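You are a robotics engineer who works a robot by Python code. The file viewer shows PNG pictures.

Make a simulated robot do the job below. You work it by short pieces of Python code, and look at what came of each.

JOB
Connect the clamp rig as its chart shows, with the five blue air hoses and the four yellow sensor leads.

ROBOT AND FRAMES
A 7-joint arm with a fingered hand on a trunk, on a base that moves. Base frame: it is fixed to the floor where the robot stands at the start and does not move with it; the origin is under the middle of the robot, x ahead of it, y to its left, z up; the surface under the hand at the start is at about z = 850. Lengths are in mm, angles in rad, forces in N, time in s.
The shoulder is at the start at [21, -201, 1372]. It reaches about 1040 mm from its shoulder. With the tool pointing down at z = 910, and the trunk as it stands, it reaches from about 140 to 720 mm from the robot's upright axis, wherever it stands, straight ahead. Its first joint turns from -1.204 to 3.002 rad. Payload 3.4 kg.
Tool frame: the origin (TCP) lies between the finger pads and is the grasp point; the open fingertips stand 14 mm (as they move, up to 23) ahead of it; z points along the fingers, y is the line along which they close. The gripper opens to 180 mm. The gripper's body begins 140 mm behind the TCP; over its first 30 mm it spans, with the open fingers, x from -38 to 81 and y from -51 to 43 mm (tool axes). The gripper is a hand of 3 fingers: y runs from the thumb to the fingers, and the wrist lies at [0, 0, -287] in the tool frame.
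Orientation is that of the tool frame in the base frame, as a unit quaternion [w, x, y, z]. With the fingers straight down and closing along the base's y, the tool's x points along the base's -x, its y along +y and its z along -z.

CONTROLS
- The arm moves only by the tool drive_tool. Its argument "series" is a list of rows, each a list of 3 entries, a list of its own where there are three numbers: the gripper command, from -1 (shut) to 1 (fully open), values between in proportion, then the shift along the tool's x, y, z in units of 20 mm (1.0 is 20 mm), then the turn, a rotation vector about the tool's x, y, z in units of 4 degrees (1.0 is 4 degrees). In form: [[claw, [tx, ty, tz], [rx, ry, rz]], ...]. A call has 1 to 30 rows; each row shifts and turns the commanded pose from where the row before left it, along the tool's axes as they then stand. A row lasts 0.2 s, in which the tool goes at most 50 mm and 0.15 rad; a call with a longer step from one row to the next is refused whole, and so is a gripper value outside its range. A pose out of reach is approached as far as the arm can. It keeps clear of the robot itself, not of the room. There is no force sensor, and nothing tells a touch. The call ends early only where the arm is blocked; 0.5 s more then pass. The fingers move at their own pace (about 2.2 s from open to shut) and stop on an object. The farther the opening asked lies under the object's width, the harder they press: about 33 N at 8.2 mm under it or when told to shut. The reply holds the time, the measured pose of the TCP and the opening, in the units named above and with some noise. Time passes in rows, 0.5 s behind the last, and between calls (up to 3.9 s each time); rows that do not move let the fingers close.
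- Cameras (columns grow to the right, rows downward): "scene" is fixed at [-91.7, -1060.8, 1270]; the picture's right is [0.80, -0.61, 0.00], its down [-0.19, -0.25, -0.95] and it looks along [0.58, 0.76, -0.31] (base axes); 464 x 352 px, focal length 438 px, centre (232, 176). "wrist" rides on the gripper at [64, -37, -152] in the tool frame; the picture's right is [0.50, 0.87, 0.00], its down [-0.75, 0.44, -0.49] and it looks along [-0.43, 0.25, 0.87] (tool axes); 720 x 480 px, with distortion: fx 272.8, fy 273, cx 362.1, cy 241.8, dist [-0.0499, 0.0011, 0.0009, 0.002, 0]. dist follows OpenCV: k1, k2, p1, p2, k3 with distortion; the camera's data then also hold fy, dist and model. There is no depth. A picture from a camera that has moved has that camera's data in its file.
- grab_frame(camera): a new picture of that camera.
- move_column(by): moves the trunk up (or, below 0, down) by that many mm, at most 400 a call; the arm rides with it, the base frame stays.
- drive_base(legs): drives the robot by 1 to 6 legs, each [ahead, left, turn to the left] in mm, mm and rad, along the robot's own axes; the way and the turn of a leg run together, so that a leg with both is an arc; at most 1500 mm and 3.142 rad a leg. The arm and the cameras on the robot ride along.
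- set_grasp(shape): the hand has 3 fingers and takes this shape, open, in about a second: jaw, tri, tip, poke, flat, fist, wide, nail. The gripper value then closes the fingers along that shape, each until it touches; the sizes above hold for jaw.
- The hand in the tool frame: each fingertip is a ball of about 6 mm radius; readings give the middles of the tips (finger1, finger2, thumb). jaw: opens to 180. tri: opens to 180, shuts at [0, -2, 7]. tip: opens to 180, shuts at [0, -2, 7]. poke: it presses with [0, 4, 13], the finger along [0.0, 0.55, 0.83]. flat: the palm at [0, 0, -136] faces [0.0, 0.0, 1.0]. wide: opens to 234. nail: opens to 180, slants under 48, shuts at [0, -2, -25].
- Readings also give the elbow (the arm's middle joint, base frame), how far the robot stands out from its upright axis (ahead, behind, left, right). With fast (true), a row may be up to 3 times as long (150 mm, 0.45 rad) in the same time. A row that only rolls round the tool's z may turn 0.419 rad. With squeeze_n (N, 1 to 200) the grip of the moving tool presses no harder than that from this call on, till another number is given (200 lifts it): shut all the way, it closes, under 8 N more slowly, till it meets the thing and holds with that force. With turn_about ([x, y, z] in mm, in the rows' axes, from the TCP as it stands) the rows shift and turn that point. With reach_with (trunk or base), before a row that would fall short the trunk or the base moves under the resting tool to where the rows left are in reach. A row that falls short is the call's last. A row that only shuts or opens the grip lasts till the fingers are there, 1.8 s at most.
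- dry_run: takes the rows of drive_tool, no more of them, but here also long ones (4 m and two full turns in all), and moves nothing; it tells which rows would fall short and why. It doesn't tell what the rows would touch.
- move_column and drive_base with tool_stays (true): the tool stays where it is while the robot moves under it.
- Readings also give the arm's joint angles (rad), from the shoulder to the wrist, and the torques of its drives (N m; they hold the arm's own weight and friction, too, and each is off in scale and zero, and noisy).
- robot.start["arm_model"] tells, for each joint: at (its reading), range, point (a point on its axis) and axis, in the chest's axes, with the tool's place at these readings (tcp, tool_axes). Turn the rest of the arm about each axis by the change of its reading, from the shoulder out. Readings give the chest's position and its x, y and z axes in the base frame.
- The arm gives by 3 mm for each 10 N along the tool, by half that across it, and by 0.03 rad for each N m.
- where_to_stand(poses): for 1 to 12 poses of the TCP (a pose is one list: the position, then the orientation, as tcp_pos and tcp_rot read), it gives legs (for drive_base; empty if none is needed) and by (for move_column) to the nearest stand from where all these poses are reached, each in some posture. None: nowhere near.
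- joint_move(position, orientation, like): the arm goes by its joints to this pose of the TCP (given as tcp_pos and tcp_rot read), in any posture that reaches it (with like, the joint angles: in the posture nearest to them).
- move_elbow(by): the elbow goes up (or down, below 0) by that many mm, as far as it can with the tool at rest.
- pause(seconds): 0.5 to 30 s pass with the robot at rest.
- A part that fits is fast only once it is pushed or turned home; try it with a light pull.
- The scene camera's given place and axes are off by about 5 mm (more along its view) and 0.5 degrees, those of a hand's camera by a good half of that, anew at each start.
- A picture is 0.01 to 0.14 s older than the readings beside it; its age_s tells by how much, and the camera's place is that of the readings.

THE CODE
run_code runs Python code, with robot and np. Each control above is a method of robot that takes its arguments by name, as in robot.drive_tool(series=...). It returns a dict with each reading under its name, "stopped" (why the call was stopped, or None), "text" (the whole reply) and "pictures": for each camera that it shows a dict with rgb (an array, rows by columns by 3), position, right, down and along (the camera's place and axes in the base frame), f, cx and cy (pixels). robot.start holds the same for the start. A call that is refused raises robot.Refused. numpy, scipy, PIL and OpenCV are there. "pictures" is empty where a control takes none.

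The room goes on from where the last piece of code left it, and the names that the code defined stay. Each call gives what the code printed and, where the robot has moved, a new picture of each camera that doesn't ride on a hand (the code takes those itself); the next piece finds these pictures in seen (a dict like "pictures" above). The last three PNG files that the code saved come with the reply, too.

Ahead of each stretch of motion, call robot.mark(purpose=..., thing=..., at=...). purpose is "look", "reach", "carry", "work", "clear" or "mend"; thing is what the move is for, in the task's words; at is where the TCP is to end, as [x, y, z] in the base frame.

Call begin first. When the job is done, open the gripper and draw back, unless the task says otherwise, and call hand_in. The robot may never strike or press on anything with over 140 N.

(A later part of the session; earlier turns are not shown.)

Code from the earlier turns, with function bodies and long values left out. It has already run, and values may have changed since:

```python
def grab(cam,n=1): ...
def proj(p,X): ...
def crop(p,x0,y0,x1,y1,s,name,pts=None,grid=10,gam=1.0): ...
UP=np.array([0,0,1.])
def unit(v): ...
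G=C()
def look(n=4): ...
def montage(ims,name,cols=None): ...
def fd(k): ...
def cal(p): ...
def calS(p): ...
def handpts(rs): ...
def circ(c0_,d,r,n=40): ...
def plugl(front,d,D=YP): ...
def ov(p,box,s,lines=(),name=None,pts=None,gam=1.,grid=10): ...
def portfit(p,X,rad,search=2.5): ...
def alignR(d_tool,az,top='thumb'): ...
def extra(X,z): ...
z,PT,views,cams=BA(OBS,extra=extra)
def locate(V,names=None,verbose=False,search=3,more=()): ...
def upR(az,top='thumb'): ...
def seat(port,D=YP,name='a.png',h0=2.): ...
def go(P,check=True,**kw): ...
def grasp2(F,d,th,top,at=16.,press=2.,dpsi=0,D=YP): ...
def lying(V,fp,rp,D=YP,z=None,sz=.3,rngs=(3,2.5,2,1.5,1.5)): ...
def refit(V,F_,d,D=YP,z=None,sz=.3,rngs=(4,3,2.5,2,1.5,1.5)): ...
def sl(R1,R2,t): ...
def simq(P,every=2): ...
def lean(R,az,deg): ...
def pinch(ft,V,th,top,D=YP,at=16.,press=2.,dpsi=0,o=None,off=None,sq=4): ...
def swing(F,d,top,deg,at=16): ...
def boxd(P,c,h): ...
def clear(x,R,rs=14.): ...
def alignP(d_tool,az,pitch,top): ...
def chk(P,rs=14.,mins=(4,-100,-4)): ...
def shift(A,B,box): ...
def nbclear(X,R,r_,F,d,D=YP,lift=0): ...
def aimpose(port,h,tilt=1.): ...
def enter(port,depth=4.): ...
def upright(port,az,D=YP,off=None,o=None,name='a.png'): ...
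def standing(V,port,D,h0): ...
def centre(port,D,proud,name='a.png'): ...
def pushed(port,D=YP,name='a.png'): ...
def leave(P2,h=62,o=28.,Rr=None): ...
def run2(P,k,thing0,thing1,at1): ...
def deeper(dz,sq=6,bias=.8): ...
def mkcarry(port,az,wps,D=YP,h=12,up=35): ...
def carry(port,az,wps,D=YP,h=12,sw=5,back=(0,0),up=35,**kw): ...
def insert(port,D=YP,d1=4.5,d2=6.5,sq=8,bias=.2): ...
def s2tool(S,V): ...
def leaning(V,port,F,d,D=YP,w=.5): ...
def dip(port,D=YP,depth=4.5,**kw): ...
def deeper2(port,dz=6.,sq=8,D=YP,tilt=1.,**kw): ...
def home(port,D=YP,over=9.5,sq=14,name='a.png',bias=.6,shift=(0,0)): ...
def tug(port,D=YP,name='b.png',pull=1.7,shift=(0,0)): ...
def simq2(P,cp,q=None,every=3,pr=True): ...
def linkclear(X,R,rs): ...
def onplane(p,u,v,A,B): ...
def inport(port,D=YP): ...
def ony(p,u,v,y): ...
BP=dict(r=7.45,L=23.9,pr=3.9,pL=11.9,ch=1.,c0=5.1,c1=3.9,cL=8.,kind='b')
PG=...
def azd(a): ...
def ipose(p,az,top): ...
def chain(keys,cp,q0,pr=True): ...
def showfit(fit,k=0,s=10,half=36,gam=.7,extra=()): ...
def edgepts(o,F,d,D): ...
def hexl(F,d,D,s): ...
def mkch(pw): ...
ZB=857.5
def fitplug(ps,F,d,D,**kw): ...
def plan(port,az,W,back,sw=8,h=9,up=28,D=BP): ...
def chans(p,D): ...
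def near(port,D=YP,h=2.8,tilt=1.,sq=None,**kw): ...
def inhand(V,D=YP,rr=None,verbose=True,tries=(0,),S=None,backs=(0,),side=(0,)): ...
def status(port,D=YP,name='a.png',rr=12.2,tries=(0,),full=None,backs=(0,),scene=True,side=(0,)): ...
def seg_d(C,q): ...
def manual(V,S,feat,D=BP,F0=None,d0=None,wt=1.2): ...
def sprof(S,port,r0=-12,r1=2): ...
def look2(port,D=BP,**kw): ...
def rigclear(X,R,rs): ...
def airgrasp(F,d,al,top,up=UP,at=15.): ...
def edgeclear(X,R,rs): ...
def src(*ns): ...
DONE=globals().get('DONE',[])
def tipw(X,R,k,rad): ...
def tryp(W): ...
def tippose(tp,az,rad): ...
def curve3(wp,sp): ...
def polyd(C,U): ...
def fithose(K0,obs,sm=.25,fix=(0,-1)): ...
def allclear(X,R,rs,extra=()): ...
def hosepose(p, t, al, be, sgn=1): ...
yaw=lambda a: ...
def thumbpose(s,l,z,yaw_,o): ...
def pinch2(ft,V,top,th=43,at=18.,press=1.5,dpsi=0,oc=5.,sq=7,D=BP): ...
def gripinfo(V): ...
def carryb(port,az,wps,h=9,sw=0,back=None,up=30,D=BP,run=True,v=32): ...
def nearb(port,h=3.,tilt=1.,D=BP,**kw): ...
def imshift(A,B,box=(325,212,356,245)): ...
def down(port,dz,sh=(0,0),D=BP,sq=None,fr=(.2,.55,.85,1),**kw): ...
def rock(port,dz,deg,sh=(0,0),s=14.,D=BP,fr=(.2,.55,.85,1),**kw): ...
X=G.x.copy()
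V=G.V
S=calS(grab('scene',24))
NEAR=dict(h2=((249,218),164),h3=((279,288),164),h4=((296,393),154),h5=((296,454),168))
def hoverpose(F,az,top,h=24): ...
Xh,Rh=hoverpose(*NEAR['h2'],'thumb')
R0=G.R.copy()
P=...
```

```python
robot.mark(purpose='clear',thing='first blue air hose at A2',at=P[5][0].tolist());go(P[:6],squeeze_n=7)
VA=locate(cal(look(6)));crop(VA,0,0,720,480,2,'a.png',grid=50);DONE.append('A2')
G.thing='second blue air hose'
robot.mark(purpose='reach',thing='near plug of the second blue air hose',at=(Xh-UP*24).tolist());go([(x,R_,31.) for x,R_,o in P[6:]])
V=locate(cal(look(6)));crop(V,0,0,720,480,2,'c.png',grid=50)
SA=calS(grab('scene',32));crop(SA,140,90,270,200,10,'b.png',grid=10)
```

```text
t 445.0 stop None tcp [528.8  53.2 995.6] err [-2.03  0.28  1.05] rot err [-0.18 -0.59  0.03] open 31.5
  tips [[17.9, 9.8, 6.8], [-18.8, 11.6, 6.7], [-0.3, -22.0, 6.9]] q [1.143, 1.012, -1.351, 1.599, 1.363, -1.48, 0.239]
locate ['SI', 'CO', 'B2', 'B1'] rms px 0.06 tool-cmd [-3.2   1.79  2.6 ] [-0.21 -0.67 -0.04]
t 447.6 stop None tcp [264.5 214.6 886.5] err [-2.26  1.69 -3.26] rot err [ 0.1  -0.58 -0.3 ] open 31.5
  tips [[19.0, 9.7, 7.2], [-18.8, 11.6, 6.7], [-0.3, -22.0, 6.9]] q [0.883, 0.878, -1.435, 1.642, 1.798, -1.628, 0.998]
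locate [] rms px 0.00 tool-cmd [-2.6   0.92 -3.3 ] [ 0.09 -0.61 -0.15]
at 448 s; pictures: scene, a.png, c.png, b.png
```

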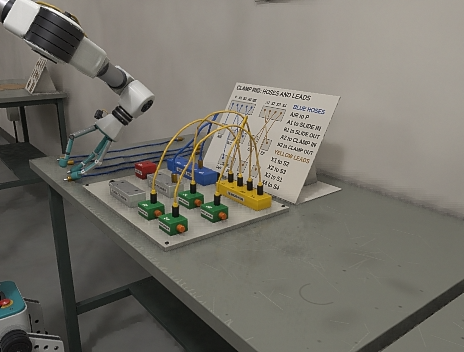

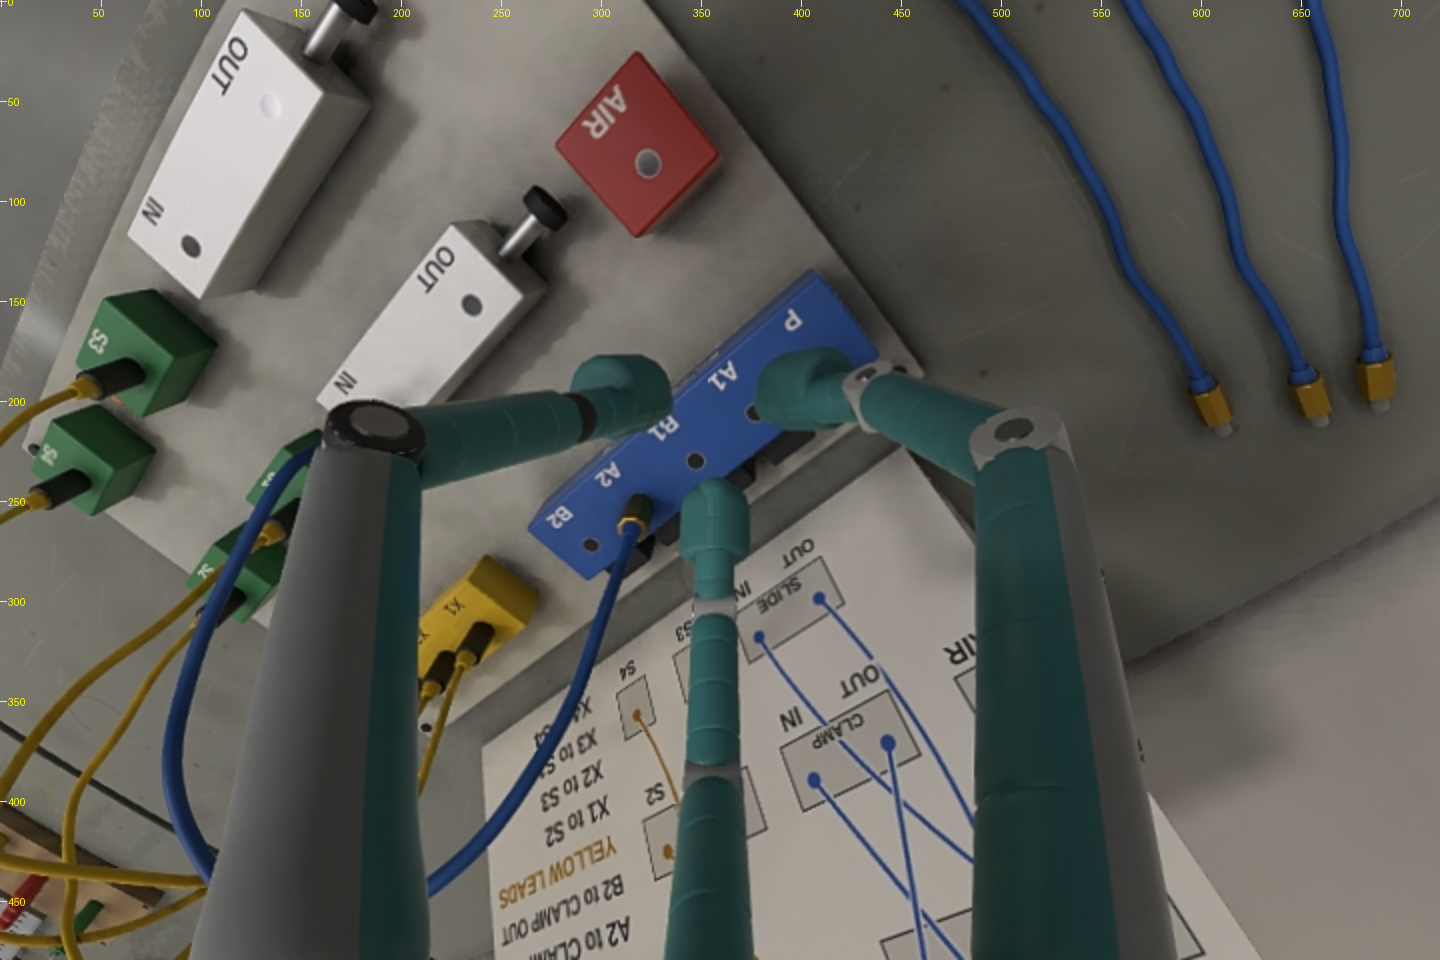

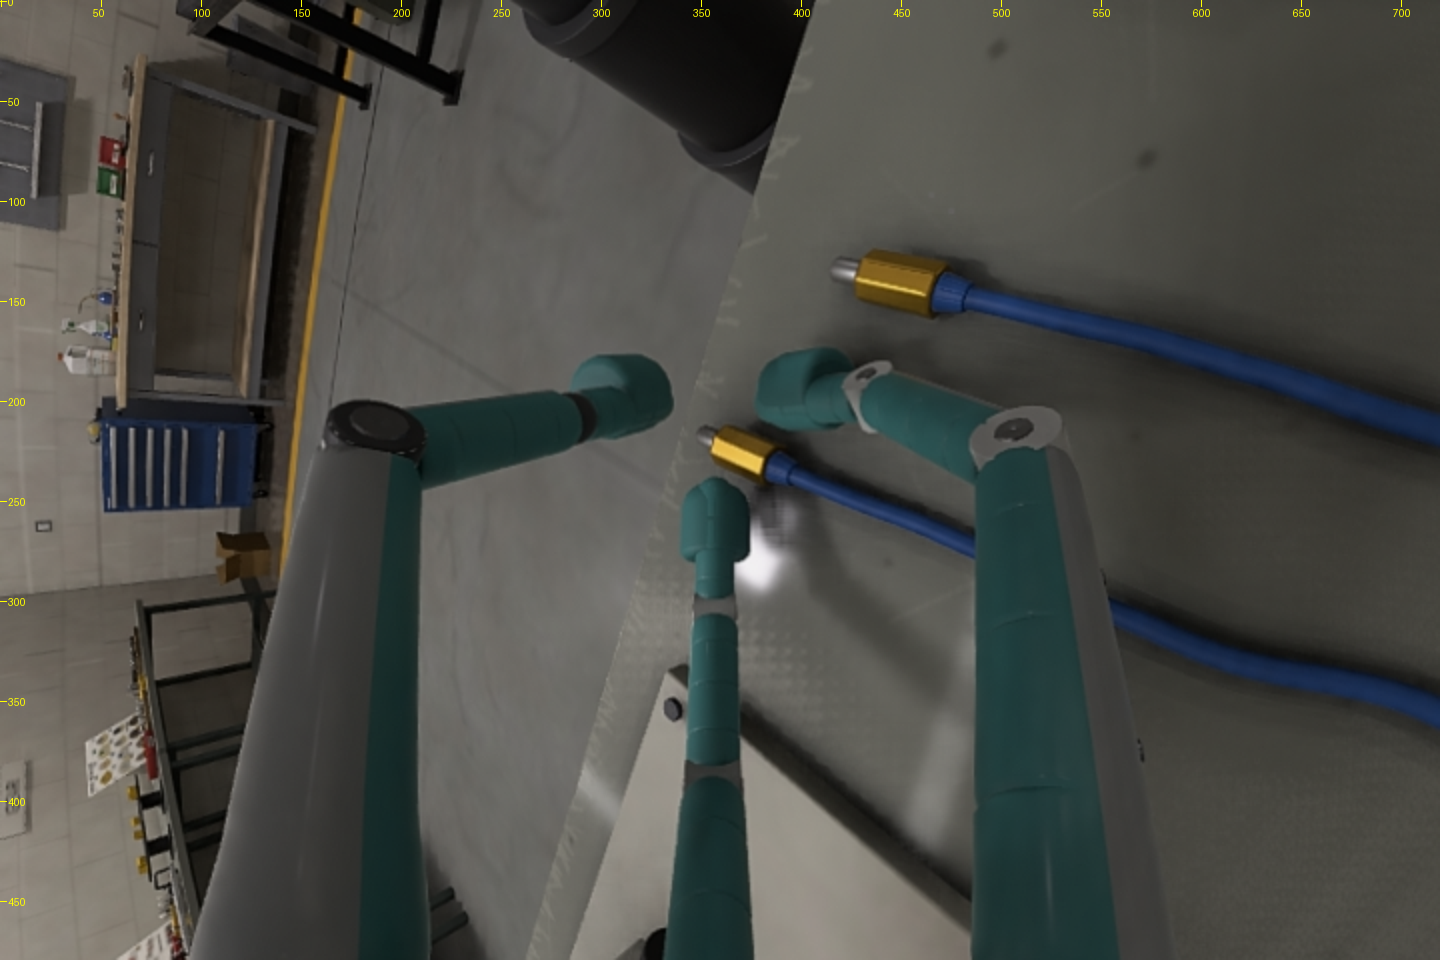

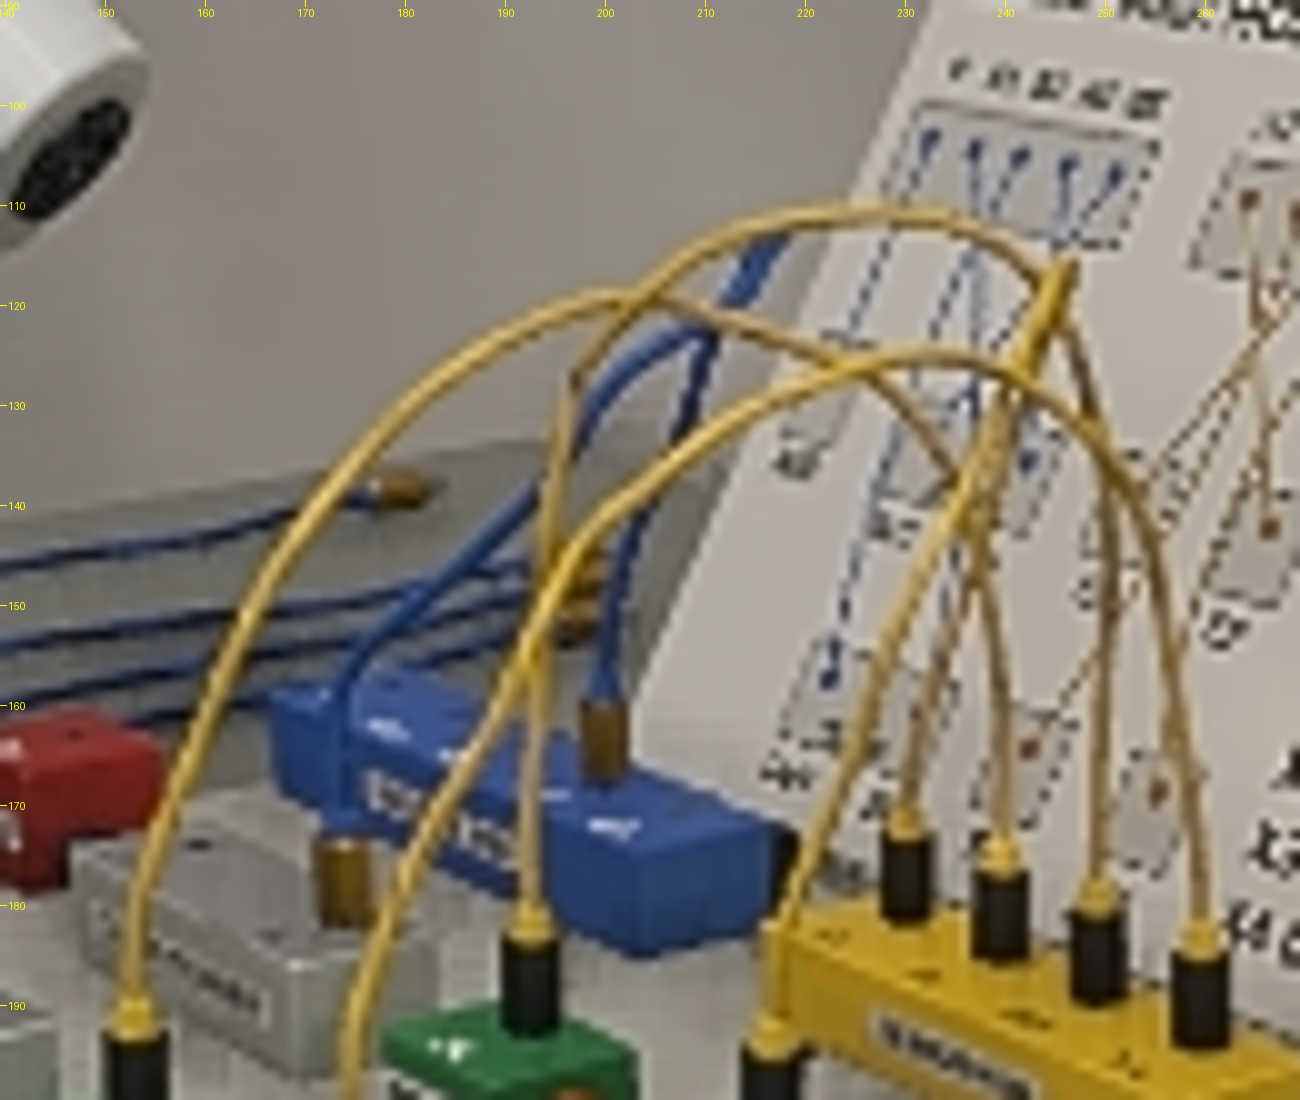

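```python
f_=standing(VA,'A2',BP,0.);print('A2 face',f_['F']-PT['A2'],f_['d'],f_['sd'])
for k in('AIR','SO'):print(k,portfit(VA,PG[k],4.3,3))
K0=[(434.7,-98.9,928.6),(437,-100,960),(460,-115,1010),(495,-130,1065),(545,-115,1095),(580,-70,1060),(570,-42,990),(559,-31,928.6)]
h1c,h1l=fithose(K0,[(VA,[(155,225),(135,250),(112,295),(93,340),(86,380),(92,415),(104,438),(216,443),(245,418),(270,383),(288,345),(302,305),(313,275)],.7),(SA,[(173.5,166),(174.2,158),(177,153.5),(183,148),(190,141),(197,134),(200,128.5),(205,124),(209,122.3),(213,118),(216,113.5),(209,127),(207,134),(203,142),(201,150),(200.3,156)],.35)],sm=.5)
print(h1c(np.linspace(0,h1l,16)).round())
ft=lying(V,(361,222),(381,232),BP,ZB);f3n=lying(V,(433,137),(468,144),BP,ZB)
showfit(ft,s=9,half=45).save('a.png')
```

```text
A2 face [-0.25  0.01  4.62] [ 0.02 -0.03 -1.  ] [0.19 0.3  0.65 0.01 0.01]
AIR (array([323.83,  81.98]), np.float64(4.022193896261881), np.float64(0.07410617942399336), 48, array([445.47,  82.76, 897.  ]))
SO None
res [0.7 0.3 0.2 0.6 0.1 0.3 0.3 0.3 0.3 0.  0.2 0.  0.6]
res [0.5 0.  0.2 0.1 0.1 0.7 0.6 0.1 1.3 0.4 0.2 0.5 1.  0.5 0.4 0.3]
[[ 435.  -99.  929.]
 [ 435. -100.  956.]
 [ 442. -114.  978.]
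 [ 453. -133.  998.]
 [ 465. -149. 1019.]
 [ 481. -158. 1040.]
 [ 502. -160. 1059.]
 [ 528. -154. 1071.]
 [ 550. -137. 1075.]
 [ 564. -112. 1069.]
 [ 572.  -87. 1054.]
 [ 574.  -68. 1034.]
 [ 571.  -55. 1010.]
 [ 567.  -45.  984.]
 [ 563.  -38.  956.]
 [ 559.  -31.  929.]]
F [245.9  207.57 857.5 ] az -176.1 dz -0.02 sd [0.26 0.11 0.28 0.01 0.01] rms 0.20 [88]
F [276.91 275.85 857.74] az -179.0 dz -0.04 sd [0.24 0.09 0.35 0.01 0.01] rms 0.16 [82]
at 448 s; pictures: a.png
```

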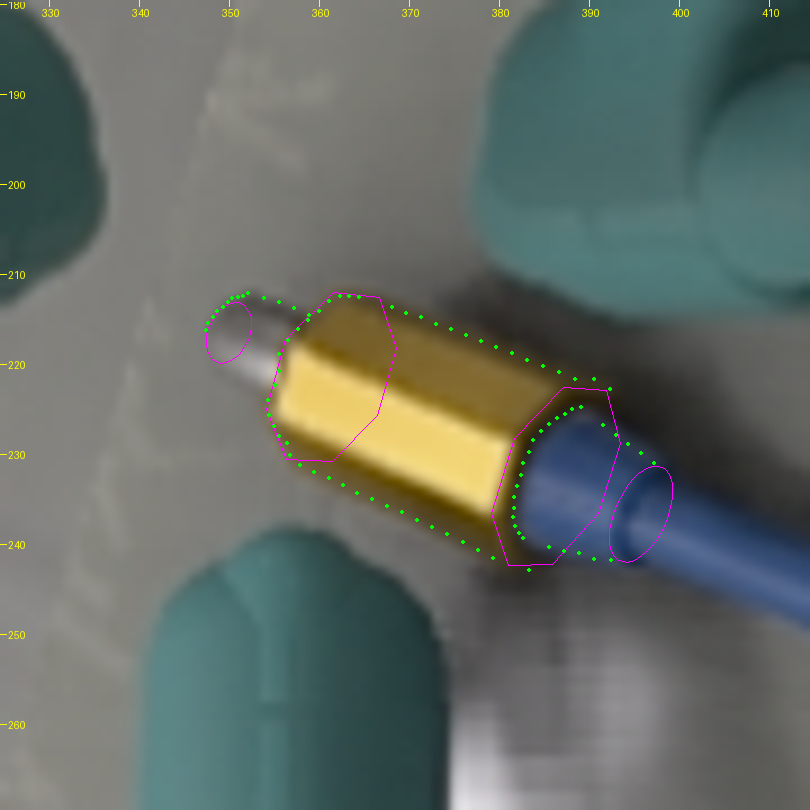

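```python
def seated(ports,S,V=None,name='a.png'):
    ims=[]
    for k in ports:
        u=proj(S,PT[k])[0].round();L=[circ(PT[k],UP,7.3),circ(PT[k]+UP*23.7,UP,7.3),circ(PT[k]+UP*31.7,UP,3.8)]
        ims.append(ov(S,(u[0]-8,u[1]-14,u[0]+8,u[1]+4),26,L,gam=.8,grid=2))
        if V is not None:
            u=proj(V,PT[k]+UP*12)[0].round();ims.append(ov(V,(u[0]-22,u[1]-24,u[0]+22,u[1]+24),9,L,gam=.6))
    montage(ims,name,min(len(ims),4))
seated(['A2','CI'],SA,VA)
```

```text
at 448 s; pictures: a.png
```

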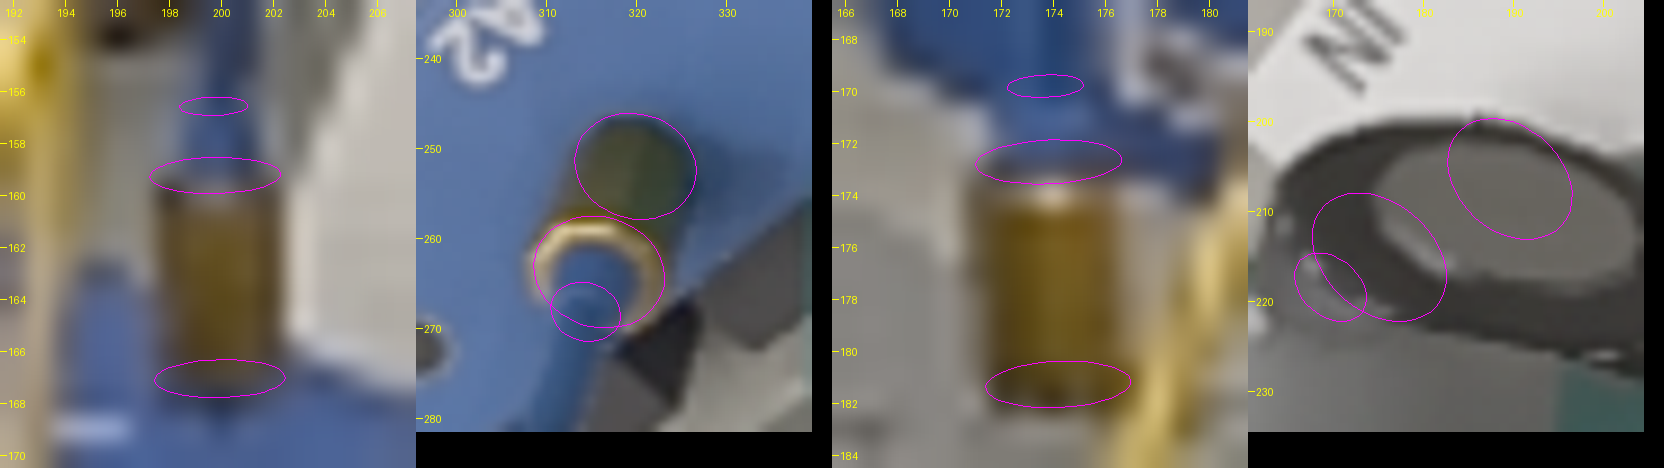

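```python
PG['AIR']=np.array([445.5,82.4,897.]);PT['AIR']=PG['AIR']
HOSES={'h1':h1c(np.linspace(0,h1l,90))}
def hoseclear(X,R,rs,det=False):
    H=handpts(rs);Pw=H[:,:3]@R.T+X;out={}
    for k,Q in HOSES.items():
        D_=np.linalg.norm(Pw[:,None]-Q[None],axis=2)-H[:,3:4]-2.7
        out[k]=[round(D_[a:b].min()) for a,b in((0,42),(42,84),(84,126),(126,134),(134,136))]
    return out
def postclear(X,R,rs,ports):
    H=handpts(rs);Pw=H[:,:3]@R.T+X;o=[]
    for k in ports:
        e=Pw-PT[k];o.append(round((np.hypot(np.maximum(np.hypot(e[:,0],e[:,1])-7.4,0),np.maximum(e[:,2]-26,0))-H[:,3]).min()))
    return o
def nominal(top,tilt=39):
    t=fd(top);d=t*np.sin(np.radians(tilt))+np.array([0,0,np.cos(np.radians(tilt))]);return -t*6+[0,0,7]+d*16,d
Fn,dn=nominal('thumb')
for az in(160,170,180,190,200,210):
    R=alignR(dn,az,'thumb');X=PT['B2']-UP*6-R@(Fn+dn*12.2);Ru=upR(az,'thumb');Xu=PT['B2']+UP*29
    print(az,hoseclear(X,R,13),postclear(X,R,13,['A2','CI']),allclear(X,R,13).round()[[0,1,2,5,7]],'| upright',hoseclear(Xu,Ru,21),postclear(Xu,Ru,21,['A2']))
```

```text
160 {'h1': [-7, 43, 34, 64, 127]} [9, 57] [92. 37.  4. 68. 65.] | upright {'h1': [19, -8, 31, -6, 68]} [17]
170 {'h1': [-6, 43, 37, 49, 111]} [8, 41] [94. 35.  4. 67. 60.] | upright {'h1': [15, -8, 34, -4, 69]} [13]
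180 {'h1': [-1, 40, 25, 35, 93]} [8, 29] [96. 34.  4. 66. 52.] | upright {'h1': [9, -4, 37, -2, 70]} [8]
190 {'h1': [5, 32, 11, 21, 75]} [9, 22] [95. 34.  4. 66. 44.] | upright {'h1': [3, 0, 35, -2, 71]} [4]
200 {'h1': [10, 22, 2, 5, 58]} [11, 24] [93. 36.  4. 64. 38.] | upright {'h1': [-4, 4, 32, -2, 71]} [1]
210 {'h1': [15, 16, -6, -12, 43]} [14, 34] [91. 40.  4. 56. 34.] | upright {'h1': [-8, 7, 28, -2, 71]} [0]
at 448 s; pictures: none, as the robot has not moved
```

```python
V=pinch2(ft,V,'thumb');showfit(G.ft,s=10,half=45).save('a.png')
W=[((292,165,925),.25),((385,35,985),.8),((470,-42,985),1.),((528,-64,968),1.)]
carryb('B2',193,W,h=11,back=(.15,0),up=14,run=False,v=30)
for x,R_,o in G.P[8:]:print(x.round(),hoseclear(x,R_,13),postclear(x,R_,13,['A2','CI']))
simq(G.P,4)
```

```text
t 450.2 stop None tcp [266.4 208.2 866.7] err [-0.53  0.29 -2.36] rot err [ 0.29 -0.65 -0.04] open 17.2
  tips [[12.5, 4.4, 5.8], [-11.3, 4.3, 5.7], [0.2, -9.3, 5.3]] q [0.904, 0.742, -1.515, 1.592, 1.649, -1.754, 0.817]
locate [] rms px 0.00 tool-cmd [-1.85 -0.51 -1.94] [ 0.15 -0.48 -0.05]
F [-0.17 -6.47 22.18] d [ 0.   -0.62  0.78] tilt 38.4 rms 0.22 [37] [-19.57 -19.62 -11.48] [12.81 11.24 12.7 ]
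tip radii [13.3 12.1  9.3] plug at tip plane: along top -5.5 side -0.2
rows 21 min clearance chart/rig/table [103.92  23.92   6.26] [20 20  0]
every row is in reach
[322. 117. 955.] {'h1': [242, 186, 238, 231, 320]} [225, 194]
[336.  96. 967.] {'h1': [217, 170, 213, 224, 309]} [214, 177]
[352.  75. 976.] {'h1': [193, 151, 187, 215, 297]} [199, 159]
[369.  54. 983.] {'h1': [168, 130, 161, 205, 282]} [183, 142]
[386.  34. 985.] {'h1': [145, 110, 135, 191, 263]} [167, 125]
[405.  13. 985.] {'h1': [121, 88, 109, 173, 241]} [145, 106]
[426.  -9. 985.] {'h1': [98, 69, 83, 153, 216]} [123, 88]
[449. -28. 985.] {'h1': [82, 57, 60, 132, 190]} [102, 72]
[473. -44. 985.] {'h1': [77, 53, 41, 111, 166]} [86, 59]
[499. -54. 979.] {'h1': [50, 43, 30, 87, 142]} [65, 51]
[526. -63. 969.] {'h1': [24, 32, 20, 62, 118]} [45, 51]
[551. -73. 956.] {'h1': [6, 29, 20, 36, 94]} [32, 51]
[551. -73. 942.] {'h1': [6, 32, 15, 29, 84]} [21, 38]
0 [ 0.92  0.74 -1.53  1.58  1.67 -1.76  0.8 ] 0.0 0.0 [ 226.   23. 1251.] [ 477.  222. 1069.]
4 [ 1.01  0.92 -1.57  1.84  1.61 -1.65  0.85] 0.0 0.0 [ 202.  -26. 1297.] [ 449.  199. 1140.]
8 [ 1.02  1.32 -1.53  2.21  1.26 -1.33  0.79] 0.0 0.0 [  92. -105. 1368.] [ 359.  114. 1240.]
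12 [ 0.93  1.63 -1.59  2.24  0.89 -0.72  0.7 ] 0.0 0.0 [  -9. -127. 1428.] [ 283.    9. 1252.]
16 [ 0.89  1.59 -1.64  1.92  0.73 -0.25  0.71] 0.0 0.0 [   0. -127. 1418.] [ 299.  -83. 1210.]
20 [ 0.97  1.37 -1.63  1.62  1.18 -0.27  0.28] 0.0 0.0 [  71. -111. 1371.] [ 377. -112. 1167.]
at 450 s; pictures: scene, a.png
```

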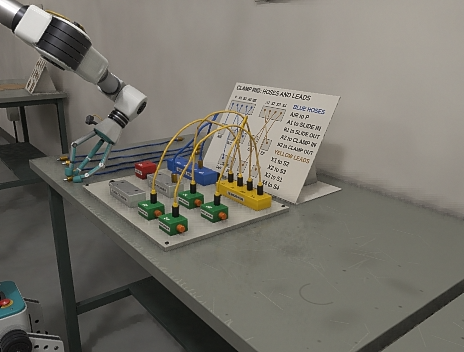

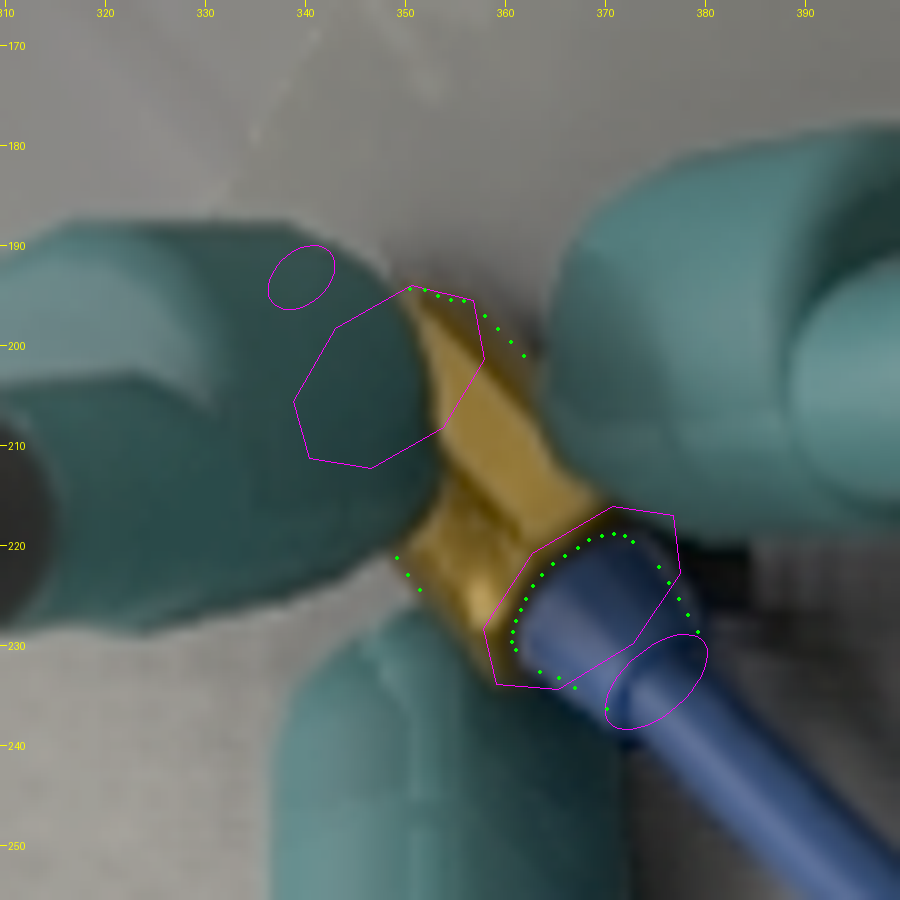

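```python
carryb('B2',193,W,h=11,back=(.15,0),up=14,v=30)
```

```text
rows 21 min clearance chart/rig/table [103.92  23.92   6.26] [20 20  0]
every row is in reach
t 455.9 stop None tcp [548.7 -73.2 942.6] err [-2.28 -0.26  1.1 ] rot err [ 0.18 -0.42  0.08] open 15.8
  tips [[10.8, 6.3, 6.2], [-11.2, 5.5, 5.4], [-0.2, -9.1, 5.9]] q [0.873, 1.382, -1.524, 1.649, 1.089, -0.281, 0.347]
locate ['B1', 'A1'] rms px 0.03 tool-cmd [-1.64  0.22  1.23] [ 0.19 -0.53 -0.03]
F [-0.51 -6.46 21.35] d [-0.01 -0.67  0.74] tilt 42.1 rms 0.26 [37, 45] [-19.94 -19.71  -9.69] [11.07 11.1  12.31]
pin-port [-2.48 -0.47 12.99] (wrist only [-1.29 -0.68 12.24] ) dir [-0.05 -0.03 -1.  ]
tip radii [12.5 12.5  9.1] plug at tip plane: along top -6.5 side -0.3
at 456 s; pictures: scene, a.png, b.png
```

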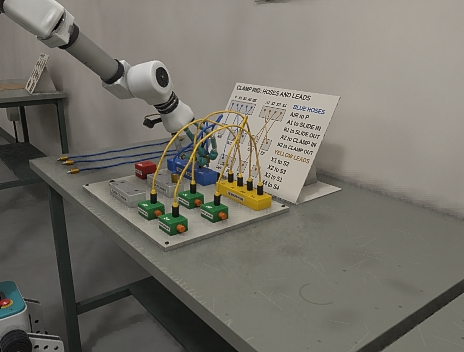

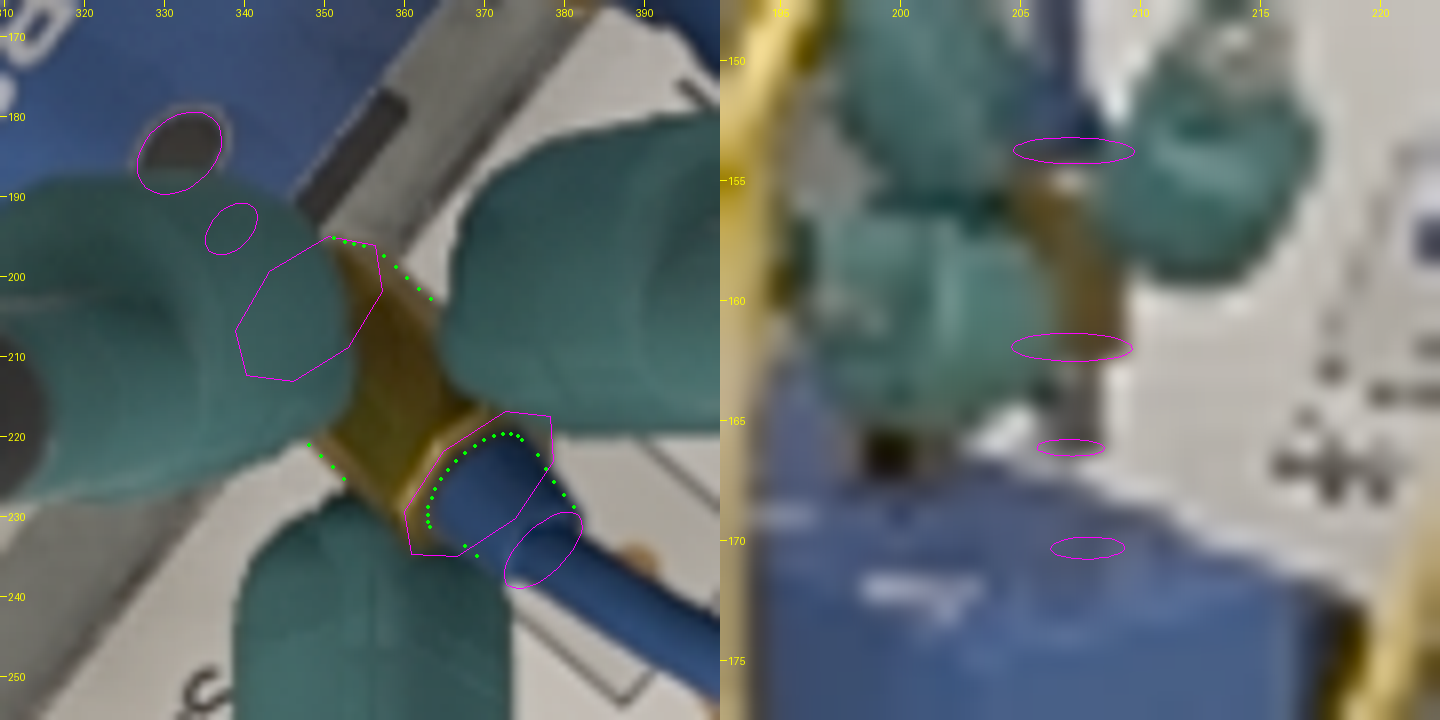

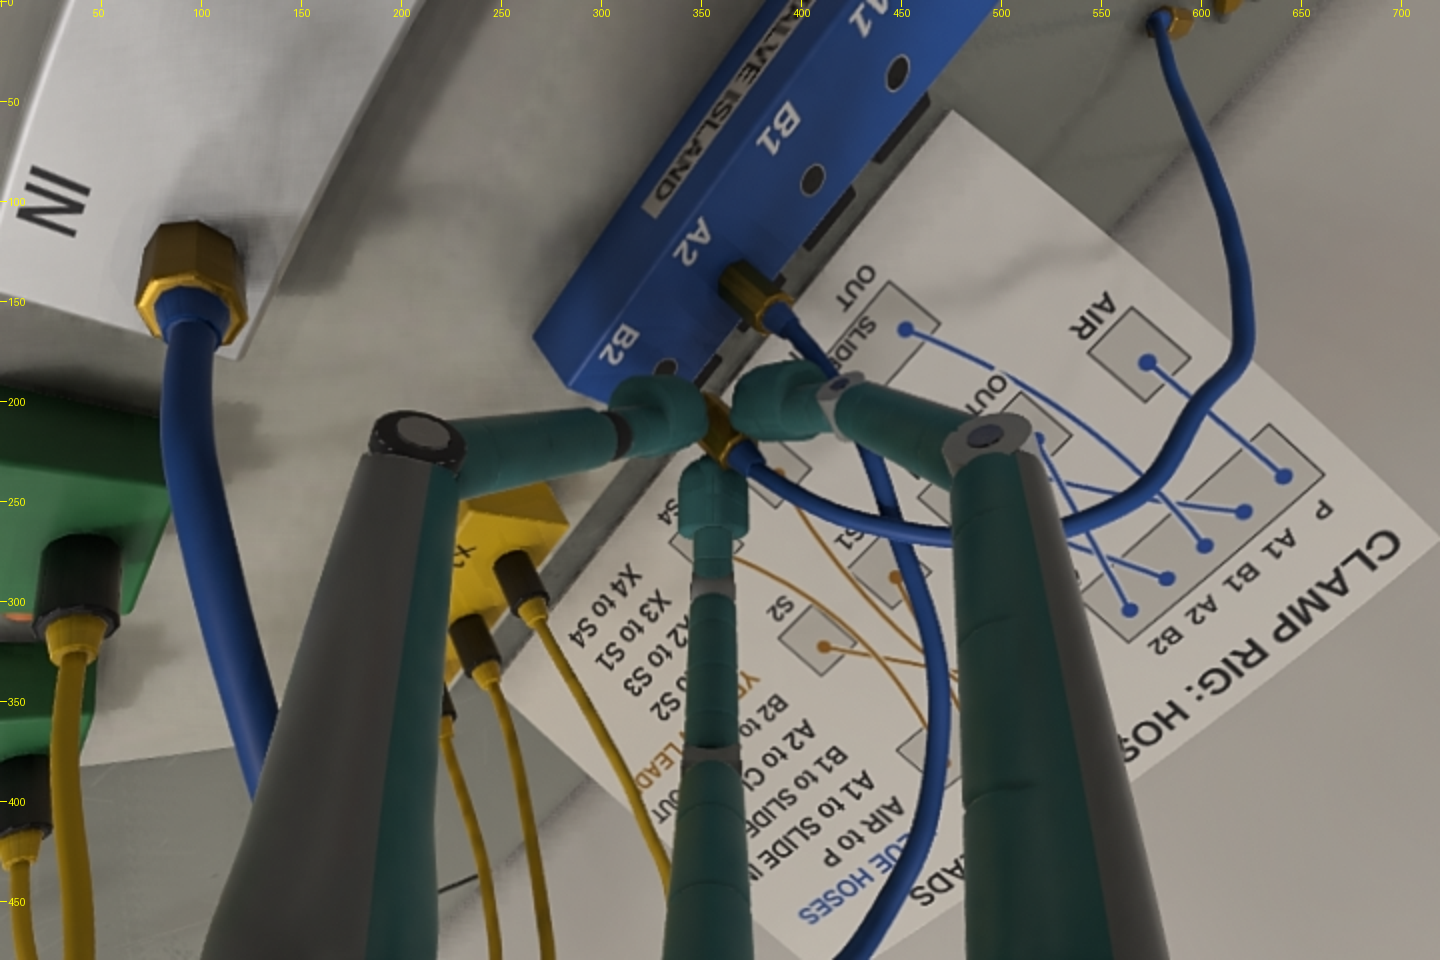

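```python
for k in('A2','CI'):
    f_=standing(G.V,k,BP,0.);print(k,'face',f_['F']-PT[k],f_['d'],f_['sd'],f_['n'])
    if k=='A2':showfit(f_,s=12,half=30,gam=.6).save('c.png')
G.pin=G.pin*.7+G.ft['pin1']*.3
nearb('B2',h=3.,tilt=.8,side=(0,-4,4))
def sview(port,name='b.png'):
    S=calS(grab('scene',48));u=proj(S,PT[port])[0].round();x,R=G.V['tool']
    montage([crop(S,int(u[0]-10),int(u[1]-18),int(u[0]+10),int(u[1]+5),32,None,grid=2,gam=.8),ov(S,(u[0]-10,u[1]-18,u[0]+10,u[1]+5),32,plugl(x+R@G.F,R@G.d,BP)+[circ(PT[port],UP,4.3)],gam=.8,grid=2)],name)
sview('B2')
```

```text
A2 face [ 3.85 -0.16 -3.37] [-0.03  0.02 -1.  ] [0.87 0.11 0.97 0.01 0.01] [73]
CI face [-0.29 -0.81 -1.56] [-0.02  0.01 -1.  ] [0.07 0.21 0.51 0.   0.  ] [75]
t 457.0 stop None tcp [550.7 -73.3 932.3] err [-1.08 -0.22  0.94] rot err [ 0.51 -0.29  0.18] open 15.8
  tips [[10.8, 6.3, 6.2], [-11.2, 5.5, 5.4], [-0.2, -9.1, 5.9]] q [0.827, 1.37, -1.517, 1.618, 1.066, -0.195, 0.367]
locate ['B1', 'A1'] rms px 0.09 tool-cmd [-1.41  1.23  2.26] [ 0.32 -0.41  0.01]
F [-0.06 -7.24 21.  ] d [ 0.   -0.7   0.72] tilt 44.1 rms 0.25 [34, 27] [-20.01 -20.11  -9.54] [10.95 11.2  11.85]
pin-port [-1.57  1.51  3.99] (wrist only [-1.02  1.2   2.61] ) dir [-0.05  0.01 -1.  ]
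tip radii [12.5 12.5  9.1] plug at tip plane: along top -6.3 side -0.1
at 457 s; pictures: scene, c.png, a.png, b.png
```

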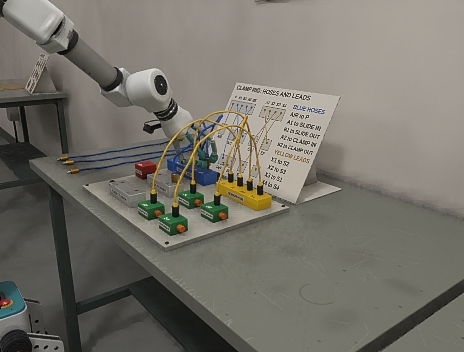

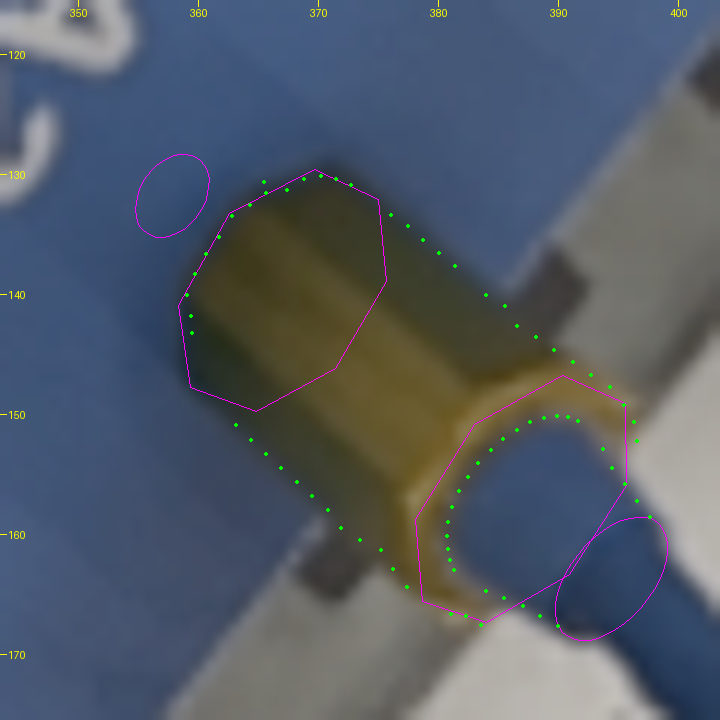

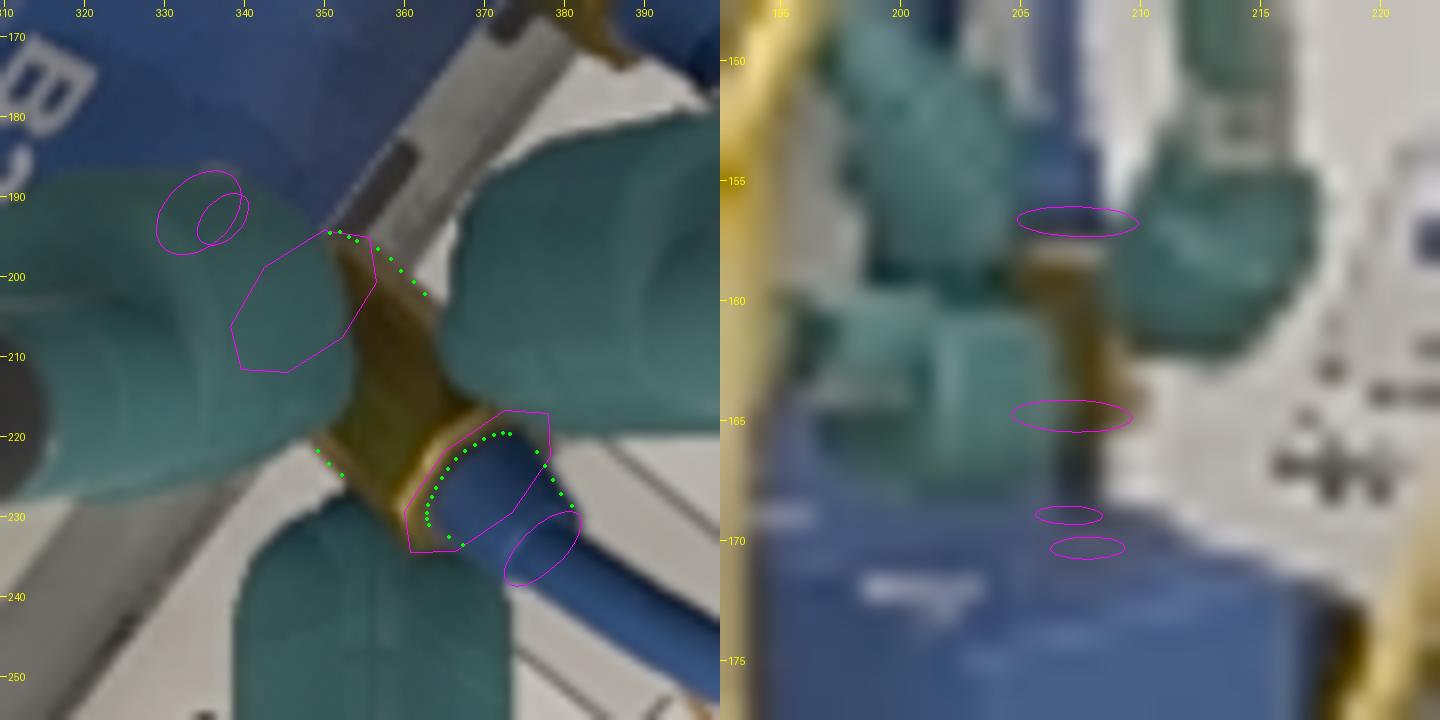

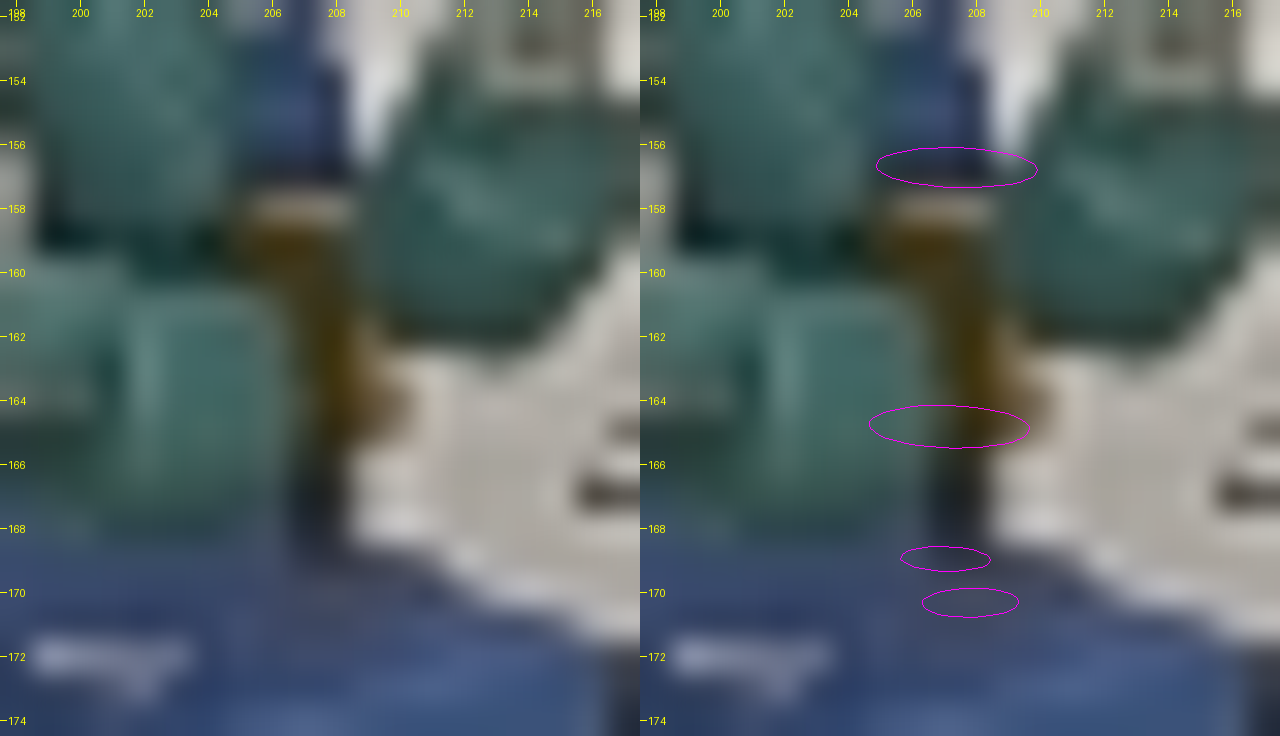

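```python
G.F,G.d=np.array([-.3,-6.6,21.6]),unit([0,-.665,.747])
go([(G.x+np.array([1.3,-1.3,0])*t-UP*h,G.R,G.o) for t,h in((.7,.3),(1,1.))],quiet=True);G.V['tool']=(G.V['tool'][0]+[1.3,-1.3,-1],G.V['tool'][1])
down('B2',5.2,scene=False);sview('B2','c.png')
```

```text
t 460.0 stop None tcp [550.7 -73.8 926. ] err [-2.38  0.58  0.84] rot err [ 0.3  -0.72  0.16] open 16.0
  tips [[10.8, 6.3, 6.2], [-11.2, 5.5, 5.4], [-0.2, -9.1, 5.9]] q [0.805, 1.36, -1.508, 1.599, 1.04, -0.178, 0.384]
locate ['B1', 'A1'] rms px 0.09 tool-cmd [-2.45  1.09  1.95] [ 0.35 -0.56  0.04]
F [-0.37 -6.32 22.24] d [ 0.01 -0.7   0.71] tilt 44.6 rms 0.16 [33] [-20.12 -20.45  -9.69] [11.69 11.06 13.45]
pin-port [ 0.2   0.24 -2.82] (wrist only [ 0.2   0.24 -2.82] ) dir [-0.06  0.02 -1.  ]
tip radii [12.5 12.5  9.1] plug at tip plane: along top -8.7 side -0.7
deflection change [-1.  -0.1 -0.3] plug shift px [ 0.5 -0.3]
at 460 s; pictures: scene, a.png, b.png, c.png
```

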